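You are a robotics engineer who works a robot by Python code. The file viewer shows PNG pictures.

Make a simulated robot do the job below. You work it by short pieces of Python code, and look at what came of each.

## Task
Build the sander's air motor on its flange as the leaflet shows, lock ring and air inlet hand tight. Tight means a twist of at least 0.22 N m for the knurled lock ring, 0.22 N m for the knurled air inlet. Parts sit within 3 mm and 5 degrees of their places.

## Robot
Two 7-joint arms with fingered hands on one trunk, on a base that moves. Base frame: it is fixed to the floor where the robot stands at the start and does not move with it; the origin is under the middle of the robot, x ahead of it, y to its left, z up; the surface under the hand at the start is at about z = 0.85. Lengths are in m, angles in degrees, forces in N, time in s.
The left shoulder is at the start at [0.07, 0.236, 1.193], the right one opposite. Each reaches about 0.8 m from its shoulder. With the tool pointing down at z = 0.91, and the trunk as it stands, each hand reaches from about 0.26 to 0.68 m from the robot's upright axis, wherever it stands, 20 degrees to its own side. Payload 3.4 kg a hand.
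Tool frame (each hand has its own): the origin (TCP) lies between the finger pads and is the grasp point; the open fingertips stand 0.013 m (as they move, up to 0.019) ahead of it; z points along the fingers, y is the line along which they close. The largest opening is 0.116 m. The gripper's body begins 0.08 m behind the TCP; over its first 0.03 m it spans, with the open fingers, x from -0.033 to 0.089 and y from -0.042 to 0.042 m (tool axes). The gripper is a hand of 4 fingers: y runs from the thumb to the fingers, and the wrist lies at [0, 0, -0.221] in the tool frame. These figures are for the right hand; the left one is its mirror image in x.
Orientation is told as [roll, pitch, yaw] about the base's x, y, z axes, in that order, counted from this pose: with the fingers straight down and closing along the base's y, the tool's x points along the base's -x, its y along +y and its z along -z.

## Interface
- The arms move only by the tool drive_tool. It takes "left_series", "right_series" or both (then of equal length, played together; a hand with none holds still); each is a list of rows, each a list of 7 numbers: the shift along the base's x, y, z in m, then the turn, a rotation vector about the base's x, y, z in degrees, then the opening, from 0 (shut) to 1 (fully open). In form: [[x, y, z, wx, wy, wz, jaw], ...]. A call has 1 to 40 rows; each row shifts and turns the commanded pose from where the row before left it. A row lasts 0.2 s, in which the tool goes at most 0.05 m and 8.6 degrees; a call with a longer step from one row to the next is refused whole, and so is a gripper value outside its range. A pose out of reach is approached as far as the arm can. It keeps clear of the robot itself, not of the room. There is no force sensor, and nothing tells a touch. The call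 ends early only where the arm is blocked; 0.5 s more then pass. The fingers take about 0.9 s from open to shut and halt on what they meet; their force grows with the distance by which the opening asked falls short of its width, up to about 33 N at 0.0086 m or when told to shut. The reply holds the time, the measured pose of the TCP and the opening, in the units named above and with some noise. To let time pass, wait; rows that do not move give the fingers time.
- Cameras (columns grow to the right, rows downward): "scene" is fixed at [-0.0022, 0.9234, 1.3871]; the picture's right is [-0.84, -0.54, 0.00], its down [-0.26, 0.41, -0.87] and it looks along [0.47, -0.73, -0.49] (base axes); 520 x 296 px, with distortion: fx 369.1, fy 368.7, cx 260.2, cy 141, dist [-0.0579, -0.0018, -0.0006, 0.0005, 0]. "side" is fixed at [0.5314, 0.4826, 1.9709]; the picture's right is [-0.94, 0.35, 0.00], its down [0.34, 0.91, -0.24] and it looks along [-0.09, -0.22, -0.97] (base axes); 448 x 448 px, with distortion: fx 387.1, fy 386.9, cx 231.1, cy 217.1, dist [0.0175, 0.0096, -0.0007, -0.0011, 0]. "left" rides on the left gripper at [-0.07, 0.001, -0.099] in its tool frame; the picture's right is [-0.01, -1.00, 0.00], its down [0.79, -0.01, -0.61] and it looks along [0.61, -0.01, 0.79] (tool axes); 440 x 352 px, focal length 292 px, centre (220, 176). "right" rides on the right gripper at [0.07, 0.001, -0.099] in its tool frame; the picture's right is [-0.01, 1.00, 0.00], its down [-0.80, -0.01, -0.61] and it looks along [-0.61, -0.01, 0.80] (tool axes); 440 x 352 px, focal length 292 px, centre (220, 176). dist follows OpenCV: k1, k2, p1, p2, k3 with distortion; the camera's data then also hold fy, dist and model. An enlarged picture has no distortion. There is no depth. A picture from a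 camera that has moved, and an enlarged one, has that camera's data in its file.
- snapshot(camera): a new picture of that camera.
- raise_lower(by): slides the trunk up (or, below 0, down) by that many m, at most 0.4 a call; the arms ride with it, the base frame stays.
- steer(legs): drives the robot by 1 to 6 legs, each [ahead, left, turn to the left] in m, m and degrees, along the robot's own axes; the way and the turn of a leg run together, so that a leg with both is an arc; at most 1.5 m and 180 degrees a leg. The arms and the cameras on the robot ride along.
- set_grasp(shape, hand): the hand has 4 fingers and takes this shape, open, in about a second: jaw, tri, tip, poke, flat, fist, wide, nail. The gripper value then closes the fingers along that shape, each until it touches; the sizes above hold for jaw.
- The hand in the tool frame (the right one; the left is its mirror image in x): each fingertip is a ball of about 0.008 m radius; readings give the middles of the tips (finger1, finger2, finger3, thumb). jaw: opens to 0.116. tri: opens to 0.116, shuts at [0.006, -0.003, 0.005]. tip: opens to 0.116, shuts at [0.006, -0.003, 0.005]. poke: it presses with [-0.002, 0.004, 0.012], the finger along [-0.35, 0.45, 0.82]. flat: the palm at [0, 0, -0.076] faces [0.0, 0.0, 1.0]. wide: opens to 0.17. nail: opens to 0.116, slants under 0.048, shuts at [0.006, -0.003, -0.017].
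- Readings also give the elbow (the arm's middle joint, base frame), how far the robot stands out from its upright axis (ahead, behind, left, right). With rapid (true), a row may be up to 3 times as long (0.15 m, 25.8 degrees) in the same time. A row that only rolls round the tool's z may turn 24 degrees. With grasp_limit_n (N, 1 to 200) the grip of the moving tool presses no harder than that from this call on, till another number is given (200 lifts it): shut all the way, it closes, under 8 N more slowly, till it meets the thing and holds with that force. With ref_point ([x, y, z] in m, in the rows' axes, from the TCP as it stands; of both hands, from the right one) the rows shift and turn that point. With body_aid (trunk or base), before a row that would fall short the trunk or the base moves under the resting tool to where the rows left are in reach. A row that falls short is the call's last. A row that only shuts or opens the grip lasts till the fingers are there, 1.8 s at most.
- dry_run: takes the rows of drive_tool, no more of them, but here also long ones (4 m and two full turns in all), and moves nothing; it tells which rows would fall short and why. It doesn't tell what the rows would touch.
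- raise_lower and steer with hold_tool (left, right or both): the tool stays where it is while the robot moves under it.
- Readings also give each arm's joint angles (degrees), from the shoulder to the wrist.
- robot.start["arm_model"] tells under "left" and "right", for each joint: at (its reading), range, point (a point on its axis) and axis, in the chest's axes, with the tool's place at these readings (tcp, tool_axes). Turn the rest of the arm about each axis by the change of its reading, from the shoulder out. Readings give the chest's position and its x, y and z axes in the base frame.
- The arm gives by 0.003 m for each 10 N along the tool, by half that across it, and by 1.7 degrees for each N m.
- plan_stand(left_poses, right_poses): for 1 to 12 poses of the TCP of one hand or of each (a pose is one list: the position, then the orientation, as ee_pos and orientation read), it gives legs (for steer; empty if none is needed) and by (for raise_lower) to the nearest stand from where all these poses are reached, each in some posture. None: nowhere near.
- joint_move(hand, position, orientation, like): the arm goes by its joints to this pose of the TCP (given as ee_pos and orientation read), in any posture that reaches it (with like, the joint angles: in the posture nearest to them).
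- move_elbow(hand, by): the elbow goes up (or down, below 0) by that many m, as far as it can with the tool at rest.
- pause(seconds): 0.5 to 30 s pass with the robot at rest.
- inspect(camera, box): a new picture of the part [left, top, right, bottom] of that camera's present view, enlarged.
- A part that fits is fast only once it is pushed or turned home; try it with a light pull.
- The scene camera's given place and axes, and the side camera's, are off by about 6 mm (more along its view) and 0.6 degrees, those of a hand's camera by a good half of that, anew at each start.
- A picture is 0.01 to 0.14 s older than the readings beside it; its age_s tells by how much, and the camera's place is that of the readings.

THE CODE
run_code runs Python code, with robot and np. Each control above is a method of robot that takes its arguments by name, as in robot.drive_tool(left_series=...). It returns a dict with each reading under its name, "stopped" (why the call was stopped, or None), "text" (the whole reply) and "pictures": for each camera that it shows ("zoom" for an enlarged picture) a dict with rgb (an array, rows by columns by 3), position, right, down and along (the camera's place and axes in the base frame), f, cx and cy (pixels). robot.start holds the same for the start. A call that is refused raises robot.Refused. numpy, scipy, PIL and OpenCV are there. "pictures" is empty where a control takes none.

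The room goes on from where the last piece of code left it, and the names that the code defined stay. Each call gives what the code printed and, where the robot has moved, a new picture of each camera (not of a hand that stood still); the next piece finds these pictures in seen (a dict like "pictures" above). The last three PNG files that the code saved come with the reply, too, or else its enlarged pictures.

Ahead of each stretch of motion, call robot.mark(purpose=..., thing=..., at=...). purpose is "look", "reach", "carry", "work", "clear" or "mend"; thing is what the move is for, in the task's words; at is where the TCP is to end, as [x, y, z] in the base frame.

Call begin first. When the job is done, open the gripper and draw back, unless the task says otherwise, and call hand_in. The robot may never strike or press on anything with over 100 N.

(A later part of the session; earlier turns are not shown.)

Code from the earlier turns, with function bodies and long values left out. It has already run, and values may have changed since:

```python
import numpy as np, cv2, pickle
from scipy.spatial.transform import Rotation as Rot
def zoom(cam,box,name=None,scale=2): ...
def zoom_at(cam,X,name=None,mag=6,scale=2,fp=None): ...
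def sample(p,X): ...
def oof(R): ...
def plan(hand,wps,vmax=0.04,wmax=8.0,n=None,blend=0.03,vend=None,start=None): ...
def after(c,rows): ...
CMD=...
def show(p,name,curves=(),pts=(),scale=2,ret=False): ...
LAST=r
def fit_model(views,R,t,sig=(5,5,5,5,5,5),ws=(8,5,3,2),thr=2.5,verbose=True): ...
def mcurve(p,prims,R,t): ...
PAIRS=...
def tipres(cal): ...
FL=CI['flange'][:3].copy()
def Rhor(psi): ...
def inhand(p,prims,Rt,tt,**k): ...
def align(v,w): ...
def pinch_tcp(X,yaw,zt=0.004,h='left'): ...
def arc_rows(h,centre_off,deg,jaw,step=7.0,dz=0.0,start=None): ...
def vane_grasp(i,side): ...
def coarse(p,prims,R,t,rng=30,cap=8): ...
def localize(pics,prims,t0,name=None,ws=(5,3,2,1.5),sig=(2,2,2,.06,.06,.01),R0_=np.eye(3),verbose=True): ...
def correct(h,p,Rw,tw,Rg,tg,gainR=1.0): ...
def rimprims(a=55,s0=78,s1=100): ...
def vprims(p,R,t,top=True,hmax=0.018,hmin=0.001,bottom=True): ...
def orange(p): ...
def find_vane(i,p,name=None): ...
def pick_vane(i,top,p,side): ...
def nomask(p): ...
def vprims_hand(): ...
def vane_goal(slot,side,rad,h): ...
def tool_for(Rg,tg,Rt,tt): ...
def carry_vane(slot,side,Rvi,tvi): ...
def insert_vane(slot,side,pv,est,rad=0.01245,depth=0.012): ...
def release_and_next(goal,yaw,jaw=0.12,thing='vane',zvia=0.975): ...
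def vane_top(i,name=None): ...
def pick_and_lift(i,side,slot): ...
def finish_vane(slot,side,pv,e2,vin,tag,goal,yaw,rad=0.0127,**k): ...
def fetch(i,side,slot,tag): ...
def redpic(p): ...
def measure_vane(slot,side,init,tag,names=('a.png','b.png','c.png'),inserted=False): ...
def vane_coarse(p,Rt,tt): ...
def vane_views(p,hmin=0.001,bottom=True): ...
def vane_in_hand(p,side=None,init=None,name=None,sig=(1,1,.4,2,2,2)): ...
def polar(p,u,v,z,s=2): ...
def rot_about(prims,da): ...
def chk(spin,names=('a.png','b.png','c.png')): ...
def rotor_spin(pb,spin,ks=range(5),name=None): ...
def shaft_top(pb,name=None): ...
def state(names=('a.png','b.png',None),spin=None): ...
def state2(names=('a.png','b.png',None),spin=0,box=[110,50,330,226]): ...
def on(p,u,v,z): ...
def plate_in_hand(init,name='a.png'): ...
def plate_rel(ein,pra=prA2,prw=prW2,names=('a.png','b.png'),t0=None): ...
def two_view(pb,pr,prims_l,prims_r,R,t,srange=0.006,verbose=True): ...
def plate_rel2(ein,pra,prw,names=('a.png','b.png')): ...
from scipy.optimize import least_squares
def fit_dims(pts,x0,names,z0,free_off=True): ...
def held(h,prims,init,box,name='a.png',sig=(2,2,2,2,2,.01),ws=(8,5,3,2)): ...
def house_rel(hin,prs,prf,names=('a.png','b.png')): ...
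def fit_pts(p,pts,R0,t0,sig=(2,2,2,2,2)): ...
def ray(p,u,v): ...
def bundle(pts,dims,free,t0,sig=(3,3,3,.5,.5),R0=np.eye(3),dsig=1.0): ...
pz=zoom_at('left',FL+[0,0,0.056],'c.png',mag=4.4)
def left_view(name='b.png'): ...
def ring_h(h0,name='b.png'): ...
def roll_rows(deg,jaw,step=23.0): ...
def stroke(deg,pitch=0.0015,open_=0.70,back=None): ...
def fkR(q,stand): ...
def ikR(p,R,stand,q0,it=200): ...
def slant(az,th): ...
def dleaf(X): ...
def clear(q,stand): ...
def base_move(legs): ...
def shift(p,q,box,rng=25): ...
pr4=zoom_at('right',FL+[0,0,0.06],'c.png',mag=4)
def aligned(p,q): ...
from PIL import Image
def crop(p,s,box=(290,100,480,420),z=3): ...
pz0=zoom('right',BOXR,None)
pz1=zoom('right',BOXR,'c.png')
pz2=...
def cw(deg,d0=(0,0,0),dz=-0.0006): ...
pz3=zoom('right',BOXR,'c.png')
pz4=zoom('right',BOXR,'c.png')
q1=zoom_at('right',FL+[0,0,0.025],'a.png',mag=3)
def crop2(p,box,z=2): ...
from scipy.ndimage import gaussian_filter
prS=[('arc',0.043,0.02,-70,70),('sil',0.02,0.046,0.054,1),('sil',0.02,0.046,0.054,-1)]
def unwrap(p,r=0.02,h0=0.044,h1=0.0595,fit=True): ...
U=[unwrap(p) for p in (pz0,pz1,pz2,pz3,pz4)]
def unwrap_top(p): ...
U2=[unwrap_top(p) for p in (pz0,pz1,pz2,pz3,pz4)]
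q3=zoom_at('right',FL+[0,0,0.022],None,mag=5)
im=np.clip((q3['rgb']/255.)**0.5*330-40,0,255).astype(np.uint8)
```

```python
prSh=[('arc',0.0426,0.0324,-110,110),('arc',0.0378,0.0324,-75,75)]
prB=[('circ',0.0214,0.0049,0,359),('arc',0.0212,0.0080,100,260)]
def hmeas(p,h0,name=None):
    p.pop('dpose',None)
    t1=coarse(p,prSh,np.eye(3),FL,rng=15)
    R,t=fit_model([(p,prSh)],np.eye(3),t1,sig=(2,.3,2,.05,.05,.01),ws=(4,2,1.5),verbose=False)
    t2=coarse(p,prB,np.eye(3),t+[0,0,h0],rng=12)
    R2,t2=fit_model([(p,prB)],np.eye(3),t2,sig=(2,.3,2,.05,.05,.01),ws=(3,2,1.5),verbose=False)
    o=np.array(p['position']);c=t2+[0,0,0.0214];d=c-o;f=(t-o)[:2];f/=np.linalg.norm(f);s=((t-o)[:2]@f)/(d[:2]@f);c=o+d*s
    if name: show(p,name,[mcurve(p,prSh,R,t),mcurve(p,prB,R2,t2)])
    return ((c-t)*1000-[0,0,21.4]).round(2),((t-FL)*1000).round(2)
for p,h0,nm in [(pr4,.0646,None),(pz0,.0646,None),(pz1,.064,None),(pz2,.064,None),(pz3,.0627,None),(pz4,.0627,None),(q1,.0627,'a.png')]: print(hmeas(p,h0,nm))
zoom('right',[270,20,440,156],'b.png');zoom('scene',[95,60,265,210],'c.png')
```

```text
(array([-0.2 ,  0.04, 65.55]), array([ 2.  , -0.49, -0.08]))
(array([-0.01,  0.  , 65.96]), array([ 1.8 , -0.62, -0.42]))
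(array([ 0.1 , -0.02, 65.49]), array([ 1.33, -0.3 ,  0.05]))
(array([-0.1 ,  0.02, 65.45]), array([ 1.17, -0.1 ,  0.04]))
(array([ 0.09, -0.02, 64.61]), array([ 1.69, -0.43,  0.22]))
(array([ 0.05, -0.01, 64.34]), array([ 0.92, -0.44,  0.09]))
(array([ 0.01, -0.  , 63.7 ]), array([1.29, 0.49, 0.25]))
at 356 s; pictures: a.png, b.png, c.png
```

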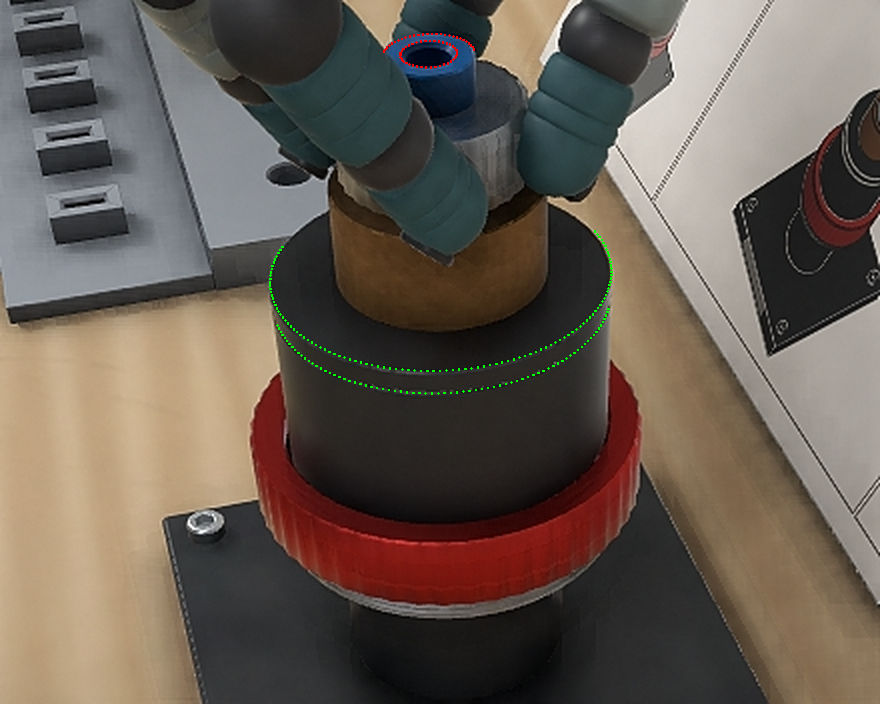

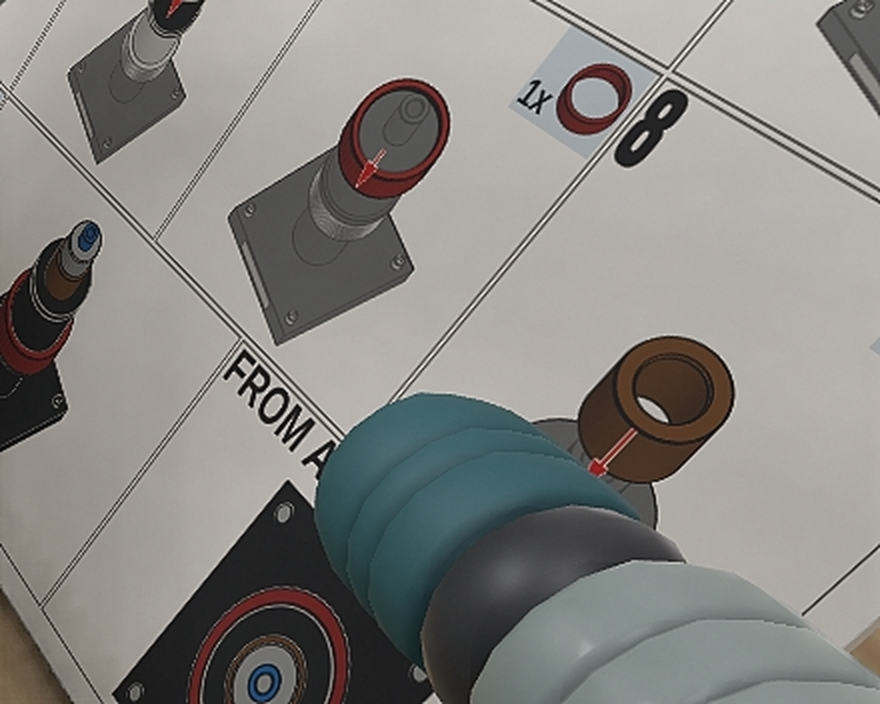

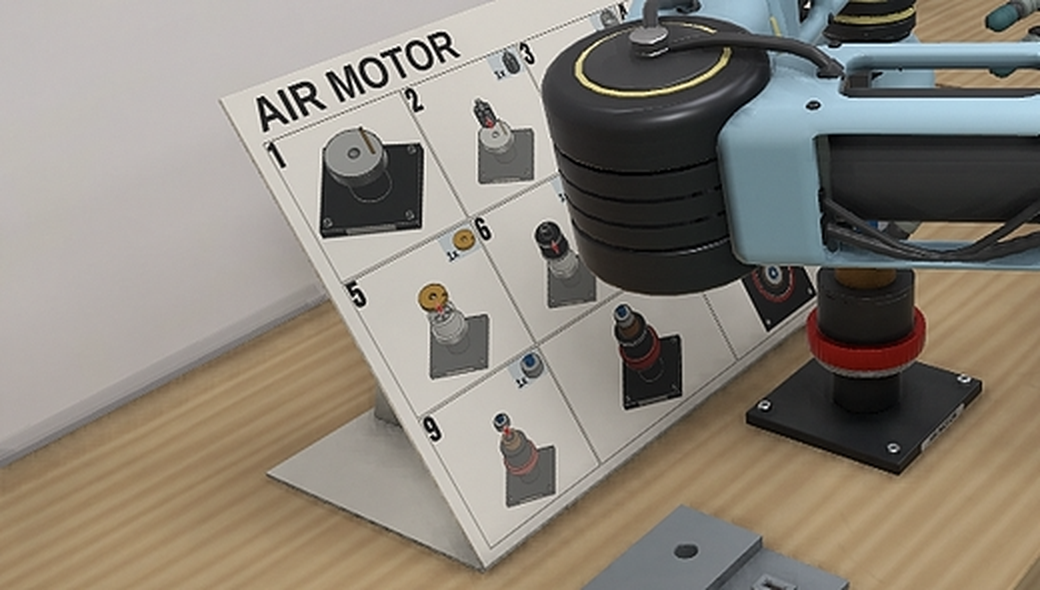

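```python
pics=[(k,v) for k,v in globals().items() if isinstance(v,dict) and 'rgb' in v and v.get('cam') in('right','scene','left')]
for k,v in pics:
    print(k,v.get('cam'),np.round(v['position'],3),round(v['f']))
print(len(PAIRS['right']),len(PAIRS['left']))
for a,b,p in PAIRS['right'][-22:]: print(np.round(a,4),b,round(p['f']))
for a,b,p in PAIRS['left'][-14:]: print(np.round(a,4),b,round(p['f']))
q4=zoom_at('right',FL+[0,-0.02,0.0],'a.png',mag=4.5)
q5=zoom_at('scene',FL+[0,0,0.0],'b.png',mag=6)
```

```text
cf scene [-0.002  0.923  1.387] 1943
rf right [0.339 0.044 1.308] 1144
p right [ 0.385 -0.083  1.136] 872
pf left [0.373 0.211 1.084] 585
pa left [0.39  0.206 1.105] 536
pr right [ 0.699 -0.084  1.093] 292
zz right [0.441 0.136 1.072] 1739
zz2 right [0.441 0.136 1.072] 1739
pv left [0.509 0.19  1.07 ] 1391
pr_ right [ 0.386 -0.083  1.137] 1170
pb left [0.391 0.207 1.089] 536
pl left [0.439 0.461 1.143] 1050
pe left [0.402 0.174 1.086] 536
pe2 left [0.501 0.472 0.981] 585
pe3 left [0.443 0.273 1.07 ] 585
ph right [ 0.385 -0.107  1.14 ] 858
phl left [0.441 0.274 1.046] 1430
ph2 right [ 0.396 -0.105  0.985] 495
ph3 right [ 0.394 -0.104  1.004] 495
ph4 right [0.441 0.135 1.044] 495
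pg left [0.438 0.458 0.976] 585
pz left [0.438 0.498 1.127] 1287
pg2 left [0.437 0.459 0.976] 585
pg3 right [ 0.607 -0.318  0.983] 460
REFL left [0.438 0.498 1.127] 990
pc left [0.39  0.207 1.087] 536
pw right [ 0.699 -0.084  1.093] 858
pm right [0.791 0.11  1.025] 643
pm2 right [0.811 0.146 0.994] 715
pi left [0.419 0.652 1.136] 1763
pi2 left [0.439 0.461 1.143] 1745
pr2 right [ 0.386 -0.083  1.137] 1170
pr3 right [ 0.386 -0.083  1.137] 1170
pr4 right [ 0.385 -0.084  1.136] 1170
pd left [0.489 0.219 1.086] 536
fp right [ 0.385 -0.084  1.136] 292
pz0 right [ 0.385 -0.084  1.136] 1739
pz1 right [ 0.386 -0.083  1.136] 1739
pz2 right [ 0.386 -0.083  1.136] 1739
pz3 right [ 0.386 -0.083  1.136] 1739
pf2 left [0.384 0.164 1.084] 585
pz4 right [ 0.385 -0.083  1.136] 1739
pf3 left [0.473 0.139 1.083] 585
q1 right [ 0.385 -0.083  1.136] 872
q2 scene [-0.002  0.923  1.387] 2220
q3 right [ 0.385 -0.083  1.136] 1462
38 83
[ 0.6134 -0.2482  0.906 ] [0.1, 0.0, 90.0] 495
[ 0.6145 -0.2472  0.8634] [-0.1, 0.0, 85.1] 460
[ 0.615  -0.2468  0.8835] [-0.1, 0.0, 85.1] 460
[0.4425 0.2057 0.9728] [-0.4, -0.3, 150.2] 460
[0.4399 0.2058 0.9462] [0.1, 0.0, 150.1] 460
[0.4398 0.2078 0.9256] [0.1, 0.1, 150.1] 460
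[0.4408 0.2057 0.9194] [0.0, 0.0, 150.1] 460
[0.4407 0.2057 0.9189] [-0.1, 0.1, 150.1] 460
[0.442  0.2029 0.9199] [-0.2, 0.0, 46.2] 460
[0.4389 0.2058 0.9186] [-0.1, -0.1, -161.8] 460
[0.4393 0.2055 0.9159] [0.1, -0.2, -162.0] 460
[0.4398 0.205  0.9148] [-0.2, 0.1, -161.8] 460
[0.4398 0.2044 0.9143] [-0.1, -0.1, -160.1] 460
[ 0.7178 -0.0507  0.9751] [-0.3, 52.2, -120.3] 292
[0.808  0.1419 0.9076] [-0.3, 52.1, -120.4] 643
[0.8274 0.1788 0.8795] [-0.3, 52.2, -120.4] 715
[0.8242 0.1688 0.8967] [-0.3, 52.2, -120.4] 715
[ 0.6988 -0.0489  0.9942] [-0.2, 52.1, -120.4] 715
[ 0.5076 -0.0499  0.9976] [-0.2, 52.1, -120.3] 715
[0.4441 0.2162 1.0041] [-0.2, 52.2, -104.7] 643
[0.4431 0.2139 0.9951] [-0.2, 51.4, -104.5] 715
[0.4431 0.2143 0.9817] [-0.2, 51.2, -104.5] 715
[0.4401 0.2034 0.9561] [0.1, -0.2, 90.3] 585
[0.4411 0.2042 0.9471] [0.1, -0.1, 90.3] 585
[0.4416 0.2046 0.9468] [0.1, -0.1, 90.3] 1430
[0.6052 0.5816 1.0391] [0.2, 0.1, 89.7] 292
[0.4367 0.3904 0.8778] [0.2, 0.1, 89.7] 585
[0.4365 0.3909 0.8777] [0.3, 0.1, 89.7] 585
[0.4588 0.2016 1.0059] [0.1, 0.3, 174.8] 585
[0.4616 0.201  0.9906] [0.1, 0.3, 174.9] 536
[0.4618 0.2012 0.9896] [0.1, 0.3, 174.8] 536
[0.4221 0.2018 0.9877] [0.2, 0.2, 14.8] 536
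[0.4588 0.2154 0.9877] [0.1, -0.1, -145.2] 536
[0.4415 0.2052 0.9867] [0.1, 0.3, 174.6] 585
[0.4416 0.2043 0.986 ] [0.0, 0.0, -145.2] 585
[0.4421 0.2054 0.9839] [-0.1, 0.3, -65.0] 585
at 356 s; pictures: a.png, b.png
```

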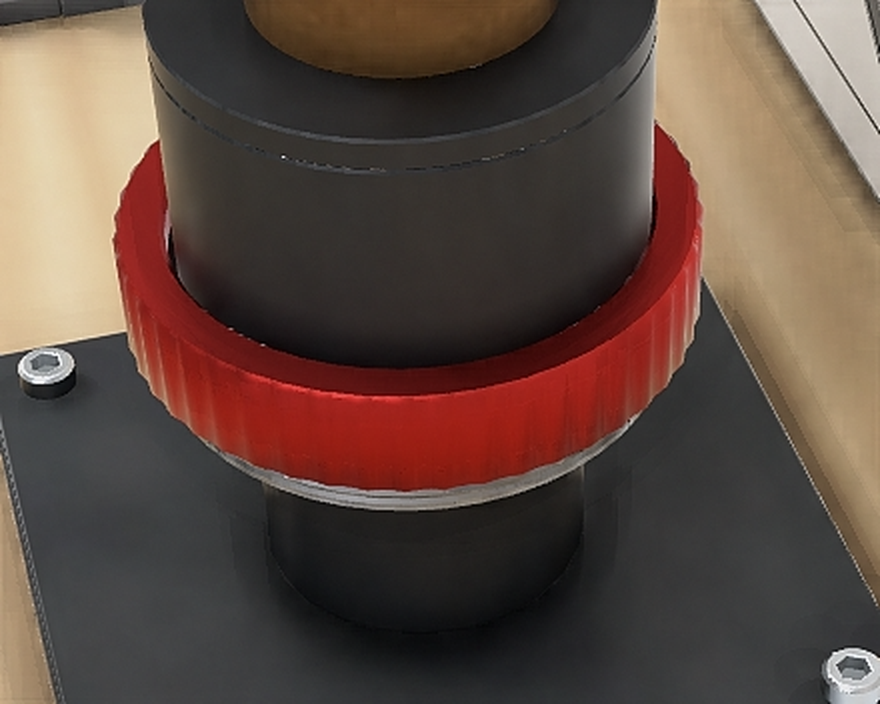

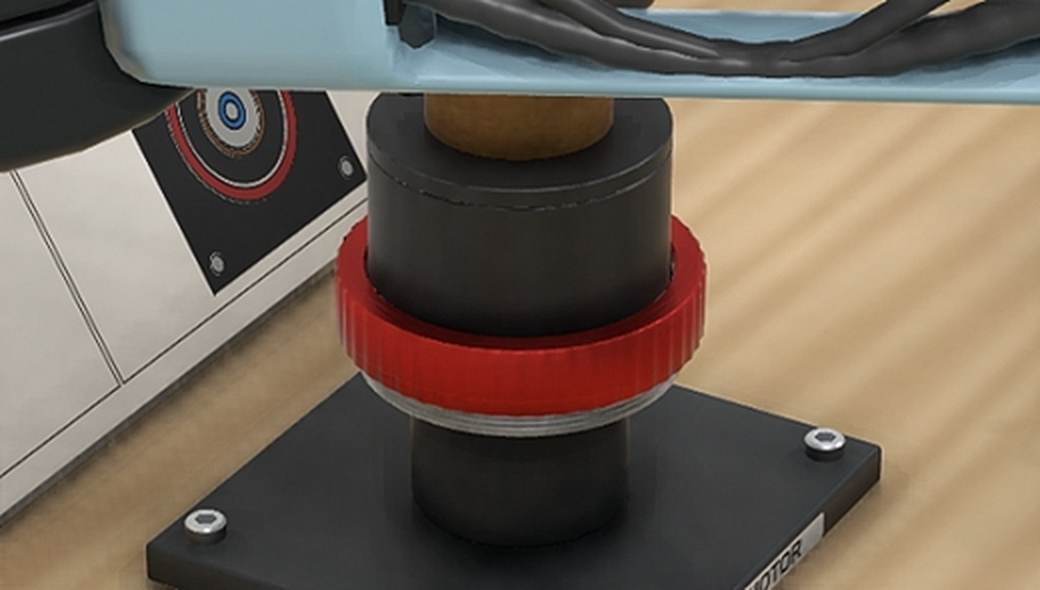

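```python
show(pz,'a.png');show(PAIRS['right'][-21][2],'b.png');show(PAIRS['right'][-23][2],'c.png')
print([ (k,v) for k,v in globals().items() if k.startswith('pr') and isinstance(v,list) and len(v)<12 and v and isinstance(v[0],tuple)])
```

```text
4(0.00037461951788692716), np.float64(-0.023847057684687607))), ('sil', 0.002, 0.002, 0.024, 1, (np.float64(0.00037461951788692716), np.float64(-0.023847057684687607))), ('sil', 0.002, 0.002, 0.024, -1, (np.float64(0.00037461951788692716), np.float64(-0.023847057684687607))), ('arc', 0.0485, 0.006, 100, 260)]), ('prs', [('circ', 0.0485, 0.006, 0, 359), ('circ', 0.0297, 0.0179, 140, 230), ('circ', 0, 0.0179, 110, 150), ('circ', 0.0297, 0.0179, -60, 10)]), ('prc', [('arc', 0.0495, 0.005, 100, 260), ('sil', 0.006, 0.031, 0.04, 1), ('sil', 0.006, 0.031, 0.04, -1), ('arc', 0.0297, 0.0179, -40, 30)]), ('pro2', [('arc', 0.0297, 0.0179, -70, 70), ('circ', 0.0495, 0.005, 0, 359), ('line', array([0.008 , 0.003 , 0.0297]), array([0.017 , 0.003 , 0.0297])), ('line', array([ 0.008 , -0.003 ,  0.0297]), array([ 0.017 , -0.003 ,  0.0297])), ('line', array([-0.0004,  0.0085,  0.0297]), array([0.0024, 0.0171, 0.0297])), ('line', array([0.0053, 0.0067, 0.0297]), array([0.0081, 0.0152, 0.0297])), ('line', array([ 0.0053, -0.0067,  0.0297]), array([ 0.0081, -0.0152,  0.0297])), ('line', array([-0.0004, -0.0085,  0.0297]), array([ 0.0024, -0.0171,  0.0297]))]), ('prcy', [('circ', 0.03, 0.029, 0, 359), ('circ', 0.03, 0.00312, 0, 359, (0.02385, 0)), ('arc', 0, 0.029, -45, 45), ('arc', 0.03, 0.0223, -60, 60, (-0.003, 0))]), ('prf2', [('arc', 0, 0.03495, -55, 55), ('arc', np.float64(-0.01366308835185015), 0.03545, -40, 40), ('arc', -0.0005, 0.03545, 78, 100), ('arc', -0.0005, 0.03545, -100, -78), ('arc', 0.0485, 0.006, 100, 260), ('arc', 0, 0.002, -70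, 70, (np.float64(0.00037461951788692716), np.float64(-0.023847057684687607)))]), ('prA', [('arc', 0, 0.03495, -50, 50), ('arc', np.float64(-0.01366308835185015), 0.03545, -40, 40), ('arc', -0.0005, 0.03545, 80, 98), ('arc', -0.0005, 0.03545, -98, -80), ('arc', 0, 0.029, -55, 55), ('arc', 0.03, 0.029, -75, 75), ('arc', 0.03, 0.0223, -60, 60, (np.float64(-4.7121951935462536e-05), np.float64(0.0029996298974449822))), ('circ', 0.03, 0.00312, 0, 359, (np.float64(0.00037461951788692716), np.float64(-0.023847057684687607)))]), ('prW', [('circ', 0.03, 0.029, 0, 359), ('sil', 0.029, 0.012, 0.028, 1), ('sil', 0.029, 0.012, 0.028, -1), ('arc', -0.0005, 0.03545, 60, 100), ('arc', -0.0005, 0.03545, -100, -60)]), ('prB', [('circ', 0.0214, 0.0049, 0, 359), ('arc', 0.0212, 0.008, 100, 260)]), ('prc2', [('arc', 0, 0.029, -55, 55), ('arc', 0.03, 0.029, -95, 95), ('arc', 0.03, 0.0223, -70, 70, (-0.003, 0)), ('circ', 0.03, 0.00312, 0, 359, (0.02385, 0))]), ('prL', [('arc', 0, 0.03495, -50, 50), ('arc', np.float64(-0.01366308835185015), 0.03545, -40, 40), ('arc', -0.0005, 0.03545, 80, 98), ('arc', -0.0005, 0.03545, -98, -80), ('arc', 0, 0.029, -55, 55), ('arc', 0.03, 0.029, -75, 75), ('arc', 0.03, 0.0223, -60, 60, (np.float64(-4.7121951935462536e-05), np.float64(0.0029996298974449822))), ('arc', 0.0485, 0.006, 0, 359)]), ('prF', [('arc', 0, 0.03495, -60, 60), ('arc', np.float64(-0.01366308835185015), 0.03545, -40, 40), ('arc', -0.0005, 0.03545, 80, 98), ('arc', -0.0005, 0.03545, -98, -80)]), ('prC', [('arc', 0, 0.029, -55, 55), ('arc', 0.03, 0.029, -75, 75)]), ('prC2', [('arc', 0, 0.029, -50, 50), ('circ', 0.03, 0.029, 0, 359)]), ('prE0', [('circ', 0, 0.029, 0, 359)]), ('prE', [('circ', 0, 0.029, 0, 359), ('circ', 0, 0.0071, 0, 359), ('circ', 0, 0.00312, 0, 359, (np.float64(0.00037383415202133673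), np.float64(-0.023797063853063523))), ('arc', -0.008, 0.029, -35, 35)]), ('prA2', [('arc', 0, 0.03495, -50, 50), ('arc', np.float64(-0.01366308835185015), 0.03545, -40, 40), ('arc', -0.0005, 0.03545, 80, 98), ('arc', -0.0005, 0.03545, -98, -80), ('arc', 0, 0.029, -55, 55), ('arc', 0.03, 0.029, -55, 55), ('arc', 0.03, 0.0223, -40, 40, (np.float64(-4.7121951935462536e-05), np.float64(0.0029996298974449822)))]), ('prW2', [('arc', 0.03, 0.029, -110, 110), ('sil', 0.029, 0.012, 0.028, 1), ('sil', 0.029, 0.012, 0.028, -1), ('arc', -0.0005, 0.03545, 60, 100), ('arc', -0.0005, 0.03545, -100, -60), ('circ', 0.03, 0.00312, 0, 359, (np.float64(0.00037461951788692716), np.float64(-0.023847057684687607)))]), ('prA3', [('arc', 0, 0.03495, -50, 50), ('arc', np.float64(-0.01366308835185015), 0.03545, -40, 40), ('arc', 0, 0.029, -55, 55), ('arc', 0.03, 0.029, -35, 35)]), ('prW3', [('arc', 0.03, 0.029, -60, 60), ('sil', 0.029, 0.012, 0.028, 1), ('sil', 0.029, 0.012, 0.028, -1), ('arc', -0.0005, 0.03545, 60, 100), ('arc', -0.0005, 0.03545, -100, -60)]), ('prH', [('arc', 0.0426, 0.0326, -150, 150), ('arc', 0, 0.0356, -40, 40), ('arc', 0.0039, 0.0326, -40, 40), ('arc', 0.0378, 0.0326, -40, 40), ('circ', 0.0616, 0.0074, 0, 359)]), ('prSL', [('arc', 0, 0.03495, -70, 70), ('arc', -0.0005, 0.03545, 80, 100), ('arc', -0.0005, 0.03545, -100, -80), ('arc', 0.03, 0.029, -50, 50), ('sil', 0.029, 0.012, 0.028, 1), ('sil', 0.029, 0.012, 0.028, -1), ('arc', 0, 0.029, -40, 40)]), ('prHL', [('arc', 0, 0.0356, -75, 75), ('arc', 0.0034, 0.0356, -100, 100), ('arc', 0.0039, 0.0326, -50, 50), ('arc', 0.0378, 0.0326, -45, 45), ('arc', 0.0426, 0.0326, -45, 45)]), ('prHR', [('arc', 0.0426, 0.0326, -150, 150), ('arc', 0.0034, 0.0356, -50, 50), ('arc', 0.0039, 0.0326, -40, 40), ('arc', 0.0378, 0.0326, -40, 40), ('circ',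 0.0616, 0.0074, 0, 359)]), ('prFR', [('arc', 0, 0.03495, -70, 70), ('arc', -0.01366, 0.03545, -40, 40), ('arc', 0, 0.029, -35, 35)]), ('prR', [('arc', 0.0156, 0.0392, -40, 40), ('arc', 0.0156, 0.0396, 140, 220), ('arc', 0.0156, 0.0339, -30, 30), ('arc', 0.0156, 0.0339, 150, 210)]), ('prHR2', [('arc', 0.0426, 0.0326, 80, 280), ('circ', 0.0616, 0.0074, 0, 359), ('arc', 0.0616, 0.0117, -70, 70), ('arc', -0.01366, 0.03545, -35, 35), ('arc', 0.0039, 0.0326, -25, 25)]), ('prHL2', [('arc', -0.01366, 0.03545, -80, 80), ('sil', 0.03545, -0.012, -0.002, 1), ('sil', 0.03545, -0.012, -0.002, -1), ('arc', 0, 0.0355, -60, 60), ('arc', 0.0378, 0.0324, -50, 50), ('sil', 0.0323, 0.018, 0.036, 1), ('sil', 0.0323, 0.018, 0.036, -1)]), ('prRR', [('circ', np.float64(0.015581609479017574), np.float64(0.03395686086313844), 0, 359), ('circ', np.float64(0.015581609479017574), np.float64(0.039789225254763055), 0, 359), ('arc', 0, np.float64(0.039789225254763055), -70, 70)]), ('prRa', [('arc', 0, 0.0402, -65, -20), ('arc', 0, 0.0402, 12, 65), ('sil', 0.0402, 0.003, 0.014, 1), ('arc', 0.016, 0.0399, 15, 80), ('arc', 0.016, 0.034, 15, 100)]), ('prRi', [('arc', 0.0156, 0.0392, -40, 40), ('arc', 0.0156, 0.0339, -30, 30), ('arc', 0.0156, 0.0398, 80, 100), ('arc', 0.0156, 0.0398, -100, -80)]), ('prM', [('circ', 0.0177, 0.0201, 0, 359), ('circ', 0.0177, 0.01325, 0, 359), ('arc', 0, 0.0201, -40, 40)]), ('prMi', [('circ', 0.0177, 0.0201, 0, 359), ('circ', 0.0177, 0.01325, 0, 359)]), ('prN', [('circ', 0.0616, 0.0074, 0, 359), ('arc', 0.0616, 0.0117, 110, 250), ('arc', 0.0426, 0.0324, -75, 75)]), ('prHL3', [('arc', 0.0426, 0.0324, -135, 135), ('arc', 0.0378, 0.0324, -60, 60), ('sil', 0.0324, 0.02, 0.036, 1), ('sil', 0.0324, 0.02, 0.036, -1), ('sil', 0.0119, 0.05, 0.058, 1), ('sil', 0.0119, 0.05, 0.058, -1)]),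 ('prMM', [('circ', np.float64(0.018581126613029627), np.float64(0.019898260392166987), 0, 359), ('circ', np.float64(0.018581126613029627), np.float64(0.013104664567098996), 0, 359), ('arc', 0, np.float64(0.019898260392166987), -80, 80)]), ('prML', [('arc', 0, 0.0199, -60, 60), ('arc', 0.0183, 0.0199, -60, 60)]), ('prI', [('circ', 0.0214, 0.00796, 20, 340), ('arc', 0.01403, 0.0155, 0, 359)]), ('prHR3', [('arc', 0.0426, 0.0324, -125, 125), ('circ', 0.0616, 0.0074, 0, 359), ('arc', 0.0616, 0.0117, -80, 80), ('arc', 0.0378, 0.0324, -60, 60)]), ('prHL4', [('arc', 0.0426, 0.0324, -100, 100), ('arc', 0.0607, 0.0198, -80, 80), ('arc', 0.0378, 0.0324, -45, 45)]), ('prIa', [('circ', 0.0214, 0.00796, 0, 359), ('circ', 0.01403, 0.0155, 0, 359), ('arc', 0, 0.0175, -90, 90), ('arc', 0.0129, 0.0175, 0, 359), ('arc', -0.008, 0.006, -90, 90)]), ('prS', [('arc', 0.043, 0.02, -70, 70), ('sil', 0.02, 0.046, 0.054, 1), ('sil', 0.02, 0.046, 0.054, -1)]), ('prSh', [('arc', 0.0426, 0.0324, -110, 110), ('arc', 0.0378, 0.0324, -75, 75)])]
at 356 s; pictures: a.png, b.png, c.png
```

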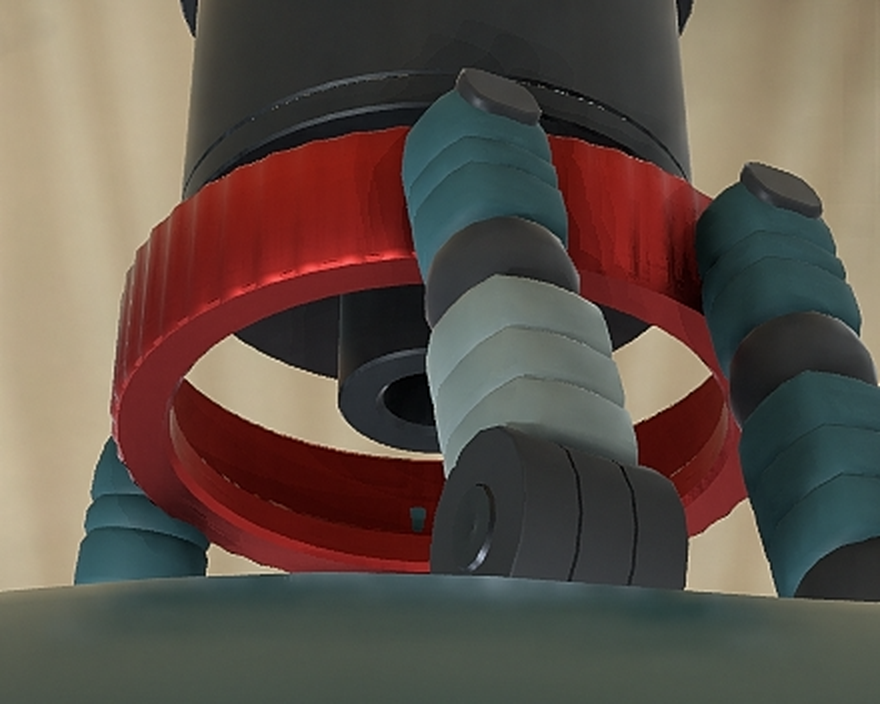

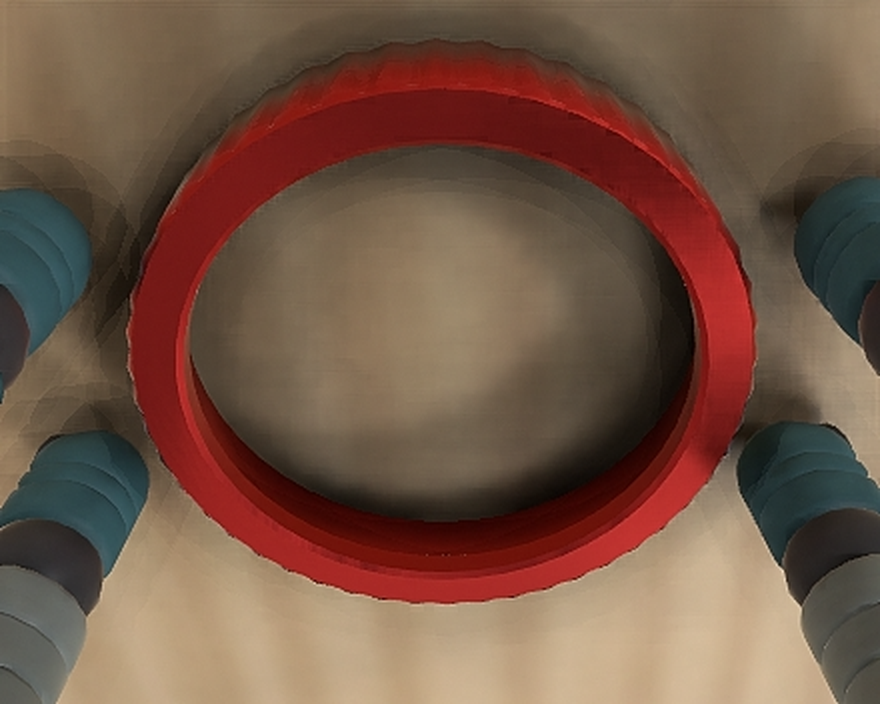

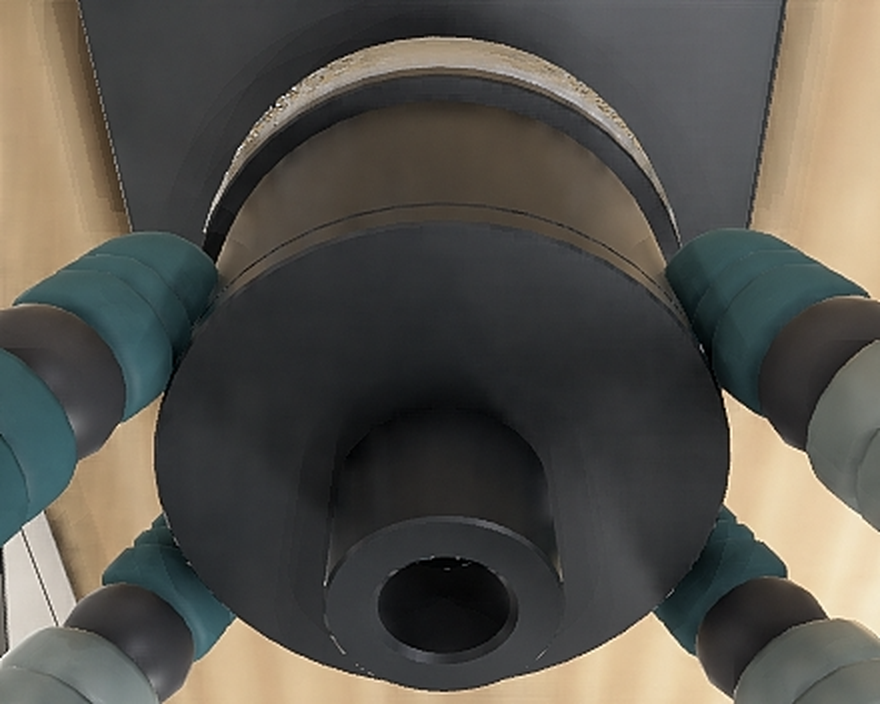

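```python
prFb=[('arc',-0.01366,0.03545,-45,45)]
prRt=[('arc',0.0156,0.0339,-50,50),('arc',0.0156,0.0392,-40,40),('arc',0.0,0.0398,-55,55),('sil',0.0402,0.003,0.013,1),('sil',0.0402,0.003,0.013,-1)]
def ringh(p,name=None):
    p.pop('dpose',None)
    t0=FL+[0,0,-0.0061]
    t1=coarse(p,prRt,np.eye(3),t0,rng=20)
    R,t=fit_model([(p,prRt)],np.eye(3),t1,sig=(2,2,2,.05,.05,.01),ws=(4,2,1.5),verbose=False)
    tf=t+[0,0,0.0061]
    R2,t2=fit_model([(p,prFb)],np.eye(3),tf,sig=(.01,.01,2,.01,.01,.01),ws=(3,2,1.5),verbose=False)
    R3,t3=fit_model([(p,prSh)],np.eye(3),tf,sig=(.5,.01,2,.01,.01,.01),ws=(4,2,1.5),verbose=False)
    if name: show(p,name,[mcurve(p,prRt,R,t),mcurve(p,prFb,R2,t2),mcurve(p,prSh,R3,t3)])
    print('ring bottom',round((t-t2)[2]*1000,2),'housing',((t3-t2)*1000).round(2))
ringh(q4,'a.png');ringh(q5,'b.png');ringh(q1)
for k in ['pl','pi2','pw']: pass
print([ (np.round(a,3),round(p['f'])) for a,b,p in PAIRS['left'][-11:-9]])
show(PAIRS['right'][-10][2],'c.png')
```

```text
ring bottom -5.97 housing [ 0.2  -0.    0.81]
ring bottom -6.08 housing [0.15 0.   0.52]
ring bottom -5.9 housing [0.17 0.   0.79]
[(array([0.605, 0.582, 1.039]), 292), (array([0.437, 0.39 , 0.878]), 585)]
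at 356 s; pictures: a.png, b.png, c.png
```

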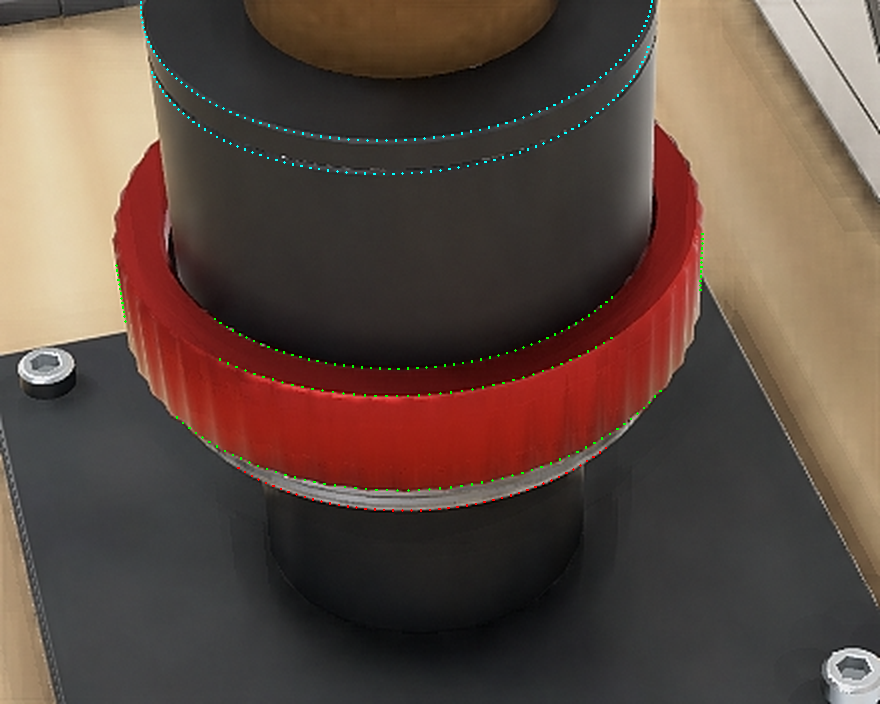

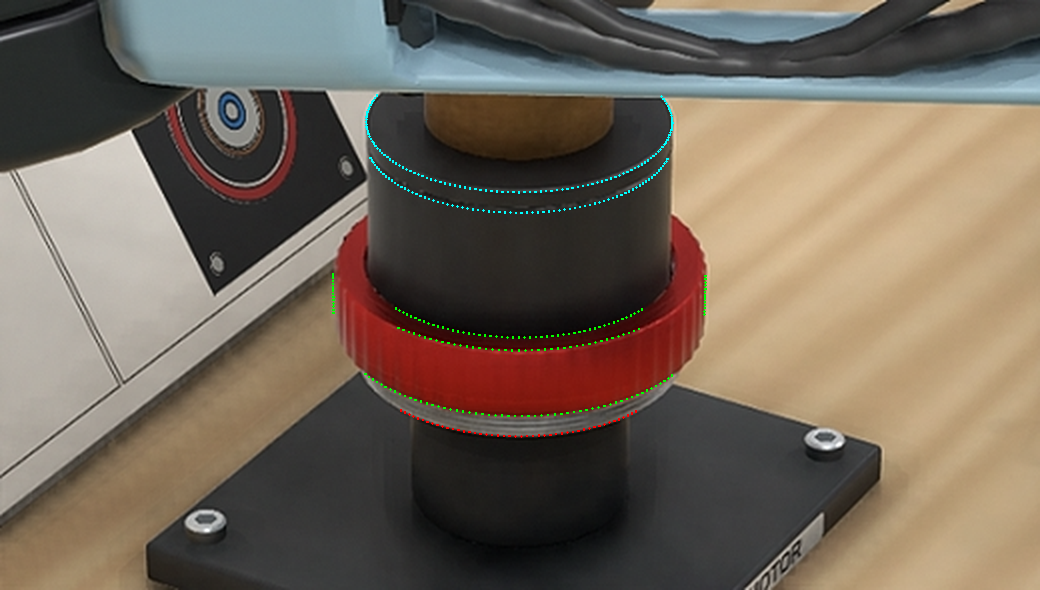

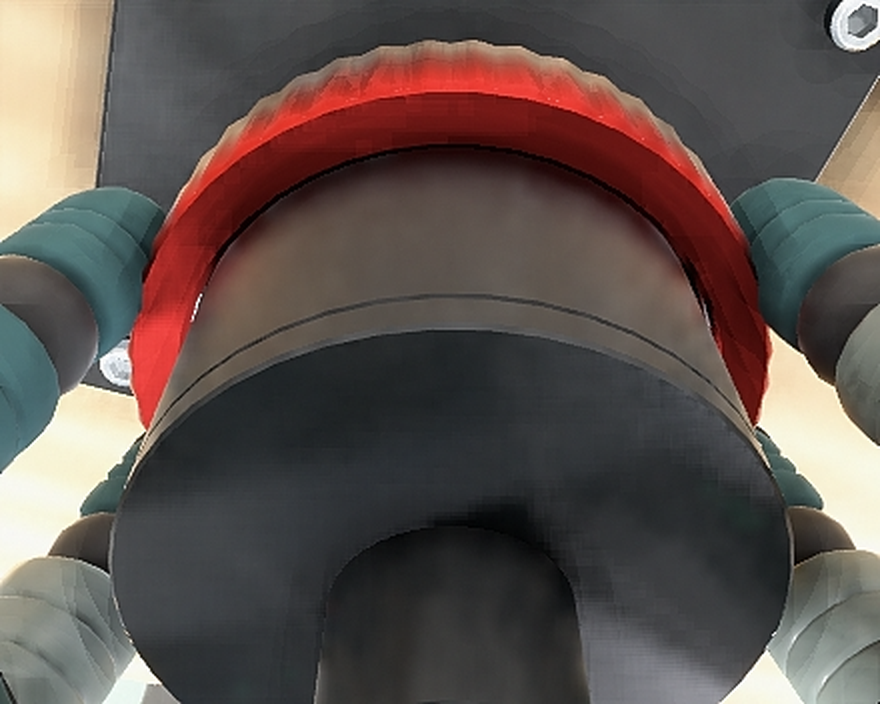

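```python
Rh=slant(76,85)
Xup=FL+[0,0,0.0365]
Ph_r=Xup-Rh@[0.019,0,0.0045];print(Ph_r)
Ppre=Ph_r-0.065*Rh[:,2]
rl=[[0,0,0,0,0,0,0.28]]*2+roll_rows(240,0.28,23.5)
n=len(rl)
wr=[(Ppre-0.04*Rh[:,2]+[0,0,0.012],Rh,0.88),(Ppre,Rh,0.9)]
rr=plan('right',wr,n=n)
print(n,np.array(rr).round(4))
d=robot.dry_run(left_series=rl,right_series=rr);print(d['text'])
rr2=rr+plan('right',[(Ph_r,Rh,0.9)],start=after(CMD['right'],rr),vmax=0.02)
d=robot.dry_run(right_series=rr2);print(d['text'])
print(LAST['right_elbow'],LAST['right_joint angles'])
print([ (j['range']) for j in robot.start['arm_model']['right']['joints']] if 'joints' in robot.start['arm_model']['right'] else robot.start['arm_model']['right'])
```

```text
[0.4398 0.1994 0.928 ]
14 [[ 0.0003  0.0026 -0.0027  0.1311 -0.0327 -0.      0.7535]
 [ 0.0008  0.0079 -0.0082  0.3934 -0.0981 -0.      0.7641]
 [ 0.001   0.0106 -0.0109  0.5246 -0.1308 -0.      0.7781]
 [ 0.001   0.0106 -0.0109  0.5246 -0.1308 -0.      0.7922]
 [ 0.001   0.0106 -0.0109  0.5246 -0.1308 -0.      0.8062]
 [ 0.001   0.0106 -0.0109  0.5246 -0.1308 -0.      0.8203]
 [ 0.001   0.0106 -0.0109  0.5246 -0.1308 -0.      0.8343]
 [ 0.001   0.0106 -0.0109  0.5246 -0.1308 -0.      0.8484]
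 [ 0.0012  0.0108 -0.0107  0.4997 -0.1246 -0.      0.8622]
 [ 0.0017  0.0116 -0.0097  0.3944 -0.0983 -0.      0.8746]
 [ 0.0024  0.0126 -0.0081  0.2407 -0.06   -0.      0.8851]
 [ 0.0033  0.0136 -0.006   0.0446 -0.0111 -0.      0.8929]
 [ 0.0026  0.0103 -0.0041  0.     -0.     -0.      0.8982]
 [ 0.0009  0.0034 -0.0014  0.     -0.     -0.      0.9   ]]
right hand would fall short: row 3, 4, 5, 6, 7, 8, 9, 10, 11, 12, 13, 14 (row 3: joint 3, 5 at its end (1 is at the shoulder); short by 0.016 m and 0.0 degrees; another posture of the arm reaches the last pose; with body_aid the robot looks for a place from which the rows are in reach)
left fingertips at the last pose, as now bent (base frame): [[0.421, 0.192, 0.98], [0.459, 0.191, 0.98], [0.462, 0.215, 0.98], [0.424, 0.219, 0.98]]
right fingertips at the last pose, as now bent (base frame): [[0.475, 0.132, 0.952], [0.474, 0.129, 0.914], [0.375, 0.153, 0.914], [0.375, 0.157, 0.952]]
right hand would fall short: row 3, 4, 5, 6, 7, 8, 9, 10, 11, 12, 13, 15, 16, 17, 18, 19 (row 3: joint 3, 5 at its end (1 is at the shoulder); short by 0.016 m and 1.0 degrees; another posture of the arm reaches the last pose; with body_aid the robot looks for a place from which the rows are in reach)
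right fingertips at the last pose, as now bent (base frame): [[0.491, 0.195, 0.946], [0.49, 0.192, 0.908], [0.391, 0.215, 0.908], [0.391, 0.22, 0.946]]
[0.1041, -0.3744, 1.1545] [108.5, 97.1, -126.6, 133.4, 164.7, -37.0, -5.9]
{'at': [109.61, 1.97, -69.19, 73.52, 104.23, -115.19, -11.62], 'range': [[-66.0, 170.0], [-23.0, 147.0], [-147.0, 147.0], [2.0, 144.0], [-164.0, 164.0], [-115.0, 115.0], [-172.0, 172.0]], 'point': [[0.0676, -0.171, 0.0], [0.0676, -0.2379, -0.0001], [0.1448, -0.2408, 0.0275], [0.3223, -0.2207, 0.102], [0.3665, -0.1433, 0.1501], [0.4039, 0.0395, 0.2384], [0.404, 0.0396, 0.1834]], 'axis': [[0.0, -1.0, -0.0015], [0.3375, 0.0014, -0.9413], [0.9408, -0.0349, 0.3372], [-0.327, -0.3563, 0.8753], [0.181, 0.8854, 0.4281], [0.9795, -0.2016, 0.0029], [0.0034, 0.0021, -1.0]], 'slides': [False, False, False, False, False, False, False], 'tcp': [0.4046, 0.0399, 0.017], 'tool_axes': [[-1.0, 0.0003, -0.0034], [0.0002, 1.0, 0.0021], [0.0034, 0.0021, -1.0]]}
at 356 s; pictures: scene, side
```

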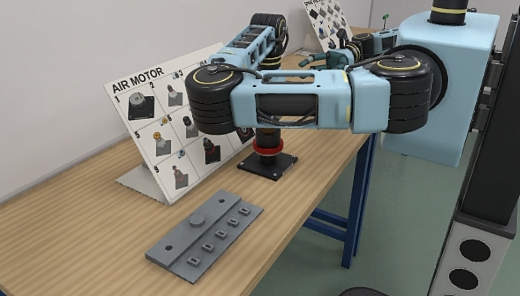

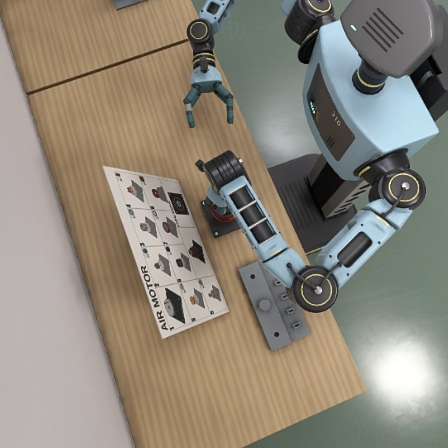

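```python
AM=robot.start['arm_model']
def fk(h,q):
    m=AM[h];R=np.eye(3);t=np.zeros(3);P=[]
    for i in range(7):
        a=np.array(m['axis'][i]);a=a/np.linalg.norm(a);p=np.array(m['point'][i])
        P.append(R@p+t)
        Q=Rot.from_rotvec(a*np.radians(q[i]-m['at'][i])).as_matrix()
        t=R@(p-Q@p)+t;R=R@Q
    C=np.array(LAST['chest axes']).T;c=np.array(LAST['chest position'])
    return C@(R@np.array(m['tcp'])+t)+c,C@R@np.array(m['tool_axes']).T,[C@p+c for p in P]
q0=np.array(LAST['right_joint angles']);p,R,P=fk('right',q0);print(p,oof(R),P[3],LAST['right_elbow'])
rng_=np.array(AM['right']['range'])
def ik(h,p,R,q0,w=2e-4):
    rg=np.array(AM[h]['range'])
    def f(q):
        a,B,_=fk(h,q);return np.r_[(a-p)*10,Rot.from_matrix(B@R.T).as_rotvec(),(q-q0)*w]
    s=least_squares(f,np.clip(q0,rg[:,0]+.6,rg[:,1]-.6),bounds=(rg[:,0]+.5,rg[:,1]-.5));return s.x,np.abs(s.fun[:6]).max()
rs=np.random.default_rng(0)
for az in (45,60,76,90):
    Rh=slant(az,85);Pt=Xup-Rh@[0.019,0,0.0045];sols=[]
    for k in range(25):
        q,e=ik('right',Pt,Rh,rs.uniform(rng_[:,0],rng_[:,1]),w=1e-6)
        if e<2e-3: sols.append(q)
    print('az',az)
    for q in sorted(sols,key=lambda q:fk('right',q)[2][3][2])[::2]: print('  ',q.round(0),fk('right',q)[2][3].round(3))
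```

```text
[ 0.4038 -0.001   1.0499] [  -2.492    80.3386 -106.5707] [ 0.1015 -0.3746  1.1545] [0.1041, -0.3744, 1.1545]
az 45
   [ -23.    6.  -33.  124. -147.   22. -130.] [ 0.023 -0.114  0.913]
   [-27.   0. -30. 124.  41. -26.  37.] [ 0.007 -0.086  0.919]
   [-37. -22. -21. 124.  50. -42.   9.] [-0.022  0.012  0.96 ]
   [-37. -22. -21. 124.  50. -42.   9.] [-0.022  0.013  0.96 ]
   [  49.   39. -101.  124.  -50.  -48. -171.] [ 0.277 -0.251  1.019]
   [  64.   35. -116.  124.  -49.  -56. -162.] [ 0.315 -0.237  1.058]
   [  81.   25. -132.  124.  -44.  -68. -149.] [ 0.358 -0.197  1.116]
az 60
   [ -13.   13.  -29.  121. -116.   33. -147.] [ 0.07  -0.148  0.906]
   [ -5.  25. -38. 121.  61. -22.  46.] [ 0.107 -0.198  0.918]
   [  13.   39.  -57.  121. -163.    8.  -76.] [ 0.172 -0.253  0.955]
   [  13.   39.  -57.  121. -163.    8.  -75.] [ 0.172 -0.253  0.955]
   [ 27.  44. -73. 121. -42. -11. 171.] [ 0.214 -0.271  0.987]
   [  57.   45. -103.  121.  117.   27.   27.] [ 0.282 -0.274  1.052]
   [  62.   44. -109.  121.  116.   31.   31.] [ 0.294 -0.27   1.066]
   [  65.   43. -111.  121.  116.   32.   32.] [ 0.299 -0.268  1.071]
   [  67.   42. -114.  121.  -64.  -34. -147.] [ 0.305 -0.266  1.078]
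az 76
   [ -6.   8. -20. 112.  79. -57.  21.] [ 0.107 -0.127  0.901]
   [ -5.  10. -22. 112.  81. -54.  21.] [ 0.111 -0.137  0.902]
   [-12. -21.  -4. 112.  61. -82.  11.] [0.083 0.001 0.92 ]
   [ 14.  35. -48. 112. 105. -26.  19.] [ 0.183 -0.242  0.951]
   [  25.   42.  -61.  112.  -58.   17. -171.] [ 0.214 -0.264  0.981]
   [ 26.  42. -62. 112. 123. -17.   8.] [ 0.215 -0.264  0.982]
   [ 40.  46. -78. 112. -16.  11. 154.] [ 0.247 -0.277  1.017]
   [  51.   46.  -90.  112. -154.  -11.  -63.] [ 0.269 -0.279  1.043]
   [ 58.  46. -99. 112.  46.  14. 100.] [ 0.283 -0.278  1.061]
   [  63.   45. -104.  112. -124.  -17.  -88.] [ 0.293 -0.276  1.073]
az 90
   [  4.   5. -18. 101.  86. -73.  16.] [ 0.154 -0.114  0.904]
   [  22.   32.  -48.  101.  -62.   45. -171.] [ 0.217 -0.227  0.957]
   [  22.   32.  -48.  101.  -62.   45. -171.] [ 0.217 -0.228  0.957]
   [  22.   32.  -48.  101.  -62.   45. -171.] [ 0.217 -0.228  0.957]
   [ 41.  41. -72. 101. -34.  33. 171.] [ 0.261 -0.259  1.011]
   [ 51.  42. -85. 101. 163. -30. -21.] [ 0.281 -0.264  1.038]
   [  64.   42. -100.  101.    6.   29.  142.] [ 0.304 -0.263  1.072]
   [  69.   41. -107.  101. -163.  -30.  -46.] [ 0.314 -0.26   1.088]
   [  74.   40. -113.  101.   25.   31.  128.] [ 0.322 -0.256  1.102]
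at 356 s; pictures: none, as the robot has not moved
```

```python
for az in (76,84,92):
  Rh=slant(az,85);Ph_r=Xup-Rh@[0.019,0,0.0045];Ppre=Ph_r-0.065*Rh[:,2]
  for nm,mid in [('direct',[]),('fwd',[(np.array([0.43,0.07,1.02]),slant(az,76),0.85)]),('out',[(np.array([0.46,0.03,1.0]),slant(az,70),0.85)]),('tilt',[(np.array([0.42,0.06,0.99]),slant(az,65),0.85)])]:
    rr=plan('right',mid+[(Ppre,Rh,0.9),(Ph_r,Rh,0.9)],vmax=0.025,wmax=6)
    try: print(az,nm,len(rr),robot.dry_run(right_series=rr)['text'].split('\n')[0][:200])
    except robot.Refused as e: print(az,nm,e)
Rh=slant(80,85);Ph_r=Xup-Rh@[0.019,0,0.0045];Ppre=Ph_r-0.07*Rh[:,2]+[0,0,0.005]
qt,e=ik('right',Ppre,Rh,np.array([28,45,-62,120,122,-28,10.]));print(qt.round(1),e)
for s in np.linspace(0,1,9):
    p,R,P=fk('right',q0+(qt-q0)*s);print(round(s,2),p.round(3),oof(R).round(0),'elbow',P[3].round(3),'wrist',P[5].round(3))
```

```text
76 direct 12 right hand would fall short: row 2, 3, 4, 5, 6, 7, 8, 9, 10, 11, 12 (row 2: joint 3, 5 at its end (1 is at the shoulder); short by 0.01 m and 0.0 degrees; another posture of the arm reaches the last p
76 fwd 12 right hand would fall short: row 2, 3, 4, 5, 6, 7, 8, 9, 10, 11, 12 (row 2: joint 3, 5 at its end (1 is at the shoulder); short by 0.006 m and 0.0 degrees; another posture of the arm reaches the last 
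76 out 13 right hand would fall short: row 3, 4 (row 3: joint 3, 5 at its end (1 is at the shoulder); short by 0.024 m and 3.0 degrees; another posture of the arm reaches the last pose; with body_aid the robot 
76 tilt 12 every row is in reach
84 direct 12 right hand would fall short: row 2, 3, 4, 5, 6, 7, 8, 9, 10, 11 (row 2: joint 3, 5 at its end (1 is at the shoulder); short by 0.011 m and 1.0 degrees; another posture of the arm reaches the last pose
84 fwd 12 right hand would fall short: row 2, 3, 4, 5, 6, 7, 8, 9, 10, 11 (row 2: joint 3, 5 at its end (1 is at the shoulder); short by 0.01 m and 1.0 degrees; another posture of the arm reaches the last pose;
84 out 13 right hand would fall short: row 2, 3, 4, 5, 6, 7, 8, 9, 10, 11, 12 (row 2: joint 3, 5 at its end (1 is at the shoulder); short by 0.008 m and 1.0 degrees; another posture of the arm reaches the last 
84 tilt 12 every row is in reach
92 direct 12 right hand would fall short: row 2, 3, 4, 5, 6, 7, 8, 9, 10, 11 (row 2: joint 3, 5 at its end (1 is at the shoulder); short by 0.014 m and 1.0 degrees; another posture of the arm reaches the last pose
92 fwd 12 right hand would fall short: row 2, 3, 4, 5, 6, 7, 8, 9, 10, 11 (row 2: joint 3, 5 at its end (1 is at the shoulder); short by 0.014 m and 3.0 degrees; another posture of the arm reaches the last pose
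92 out 13 right hand would fall short: row 2, 3, 4, 5, 6, 7, 8, 9, 10, 11, 12 (row 2: joint 3, 5 at its end (1 is at the shoulder); short by 0.011 m and 2.0 degrees; another posture of the arm reaches the last 
92 tilt 12 every row is in reach
[ 16.6  51.7 -48.3 115.8 133.  -30.6   0. ] 0.00012318605200229284
0.0 [ 0.404 -0.001  1.05 ] [  -2.   80. -107.] elbow [ 0.102 -0.375  1.154] wrist [ 0.351 -0.213  1.087]
0.12 [0.405 0.008 1.023] [  3.  75. -98.] elbow [ 0.127 -0.375  1.164] wrist [ 0.364 -0.202  1.081]
0.25 [0.405 0.023 1.001] [  6.  72. -91.] elbow [ 0.153 -0.371  1.162] wrist [ 0.377 -0.185  1.07 ]
0.38 [0.404 0.044 0.983] [  8.  70. -86.] elbow [ 0.178 -0.365  1.15 ] wrist [ 0.387 -0.165  1.056]
0.5 [0.403 0.068 0.969] [ 10.  71. -82.] elbow [ 0.197 -0.356  1.129] wrist [ 0.395 -0.142  1.04 ]
0.62 [0.403 0.092 0.96 ] [ 13.  73. -78.] elbow [ 0.208 -0.345  1.1  ] wrist [ 0.398 -0.12   1.022]
0.75 [0.407 0.113 0.954] [ 15.  77. -77.] elbow [ 0.209 -0.332  1.067] wrist [ 0.399 -0.103  1.003]
0.88 [0.415 0.127 0.949] [ 15.  81. -80.] elbow [ 0.199 -0.318  1.033] wrist [ 0.396 -0.091  0.982]
1.0 [0.428 0.131 0.939] [  -0.   85. -100.] elbow [ 0.178 -0.302  1.001] wrist [ 0.39  -0.087  0.958]
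at 356 s; pictures: scene, side
```

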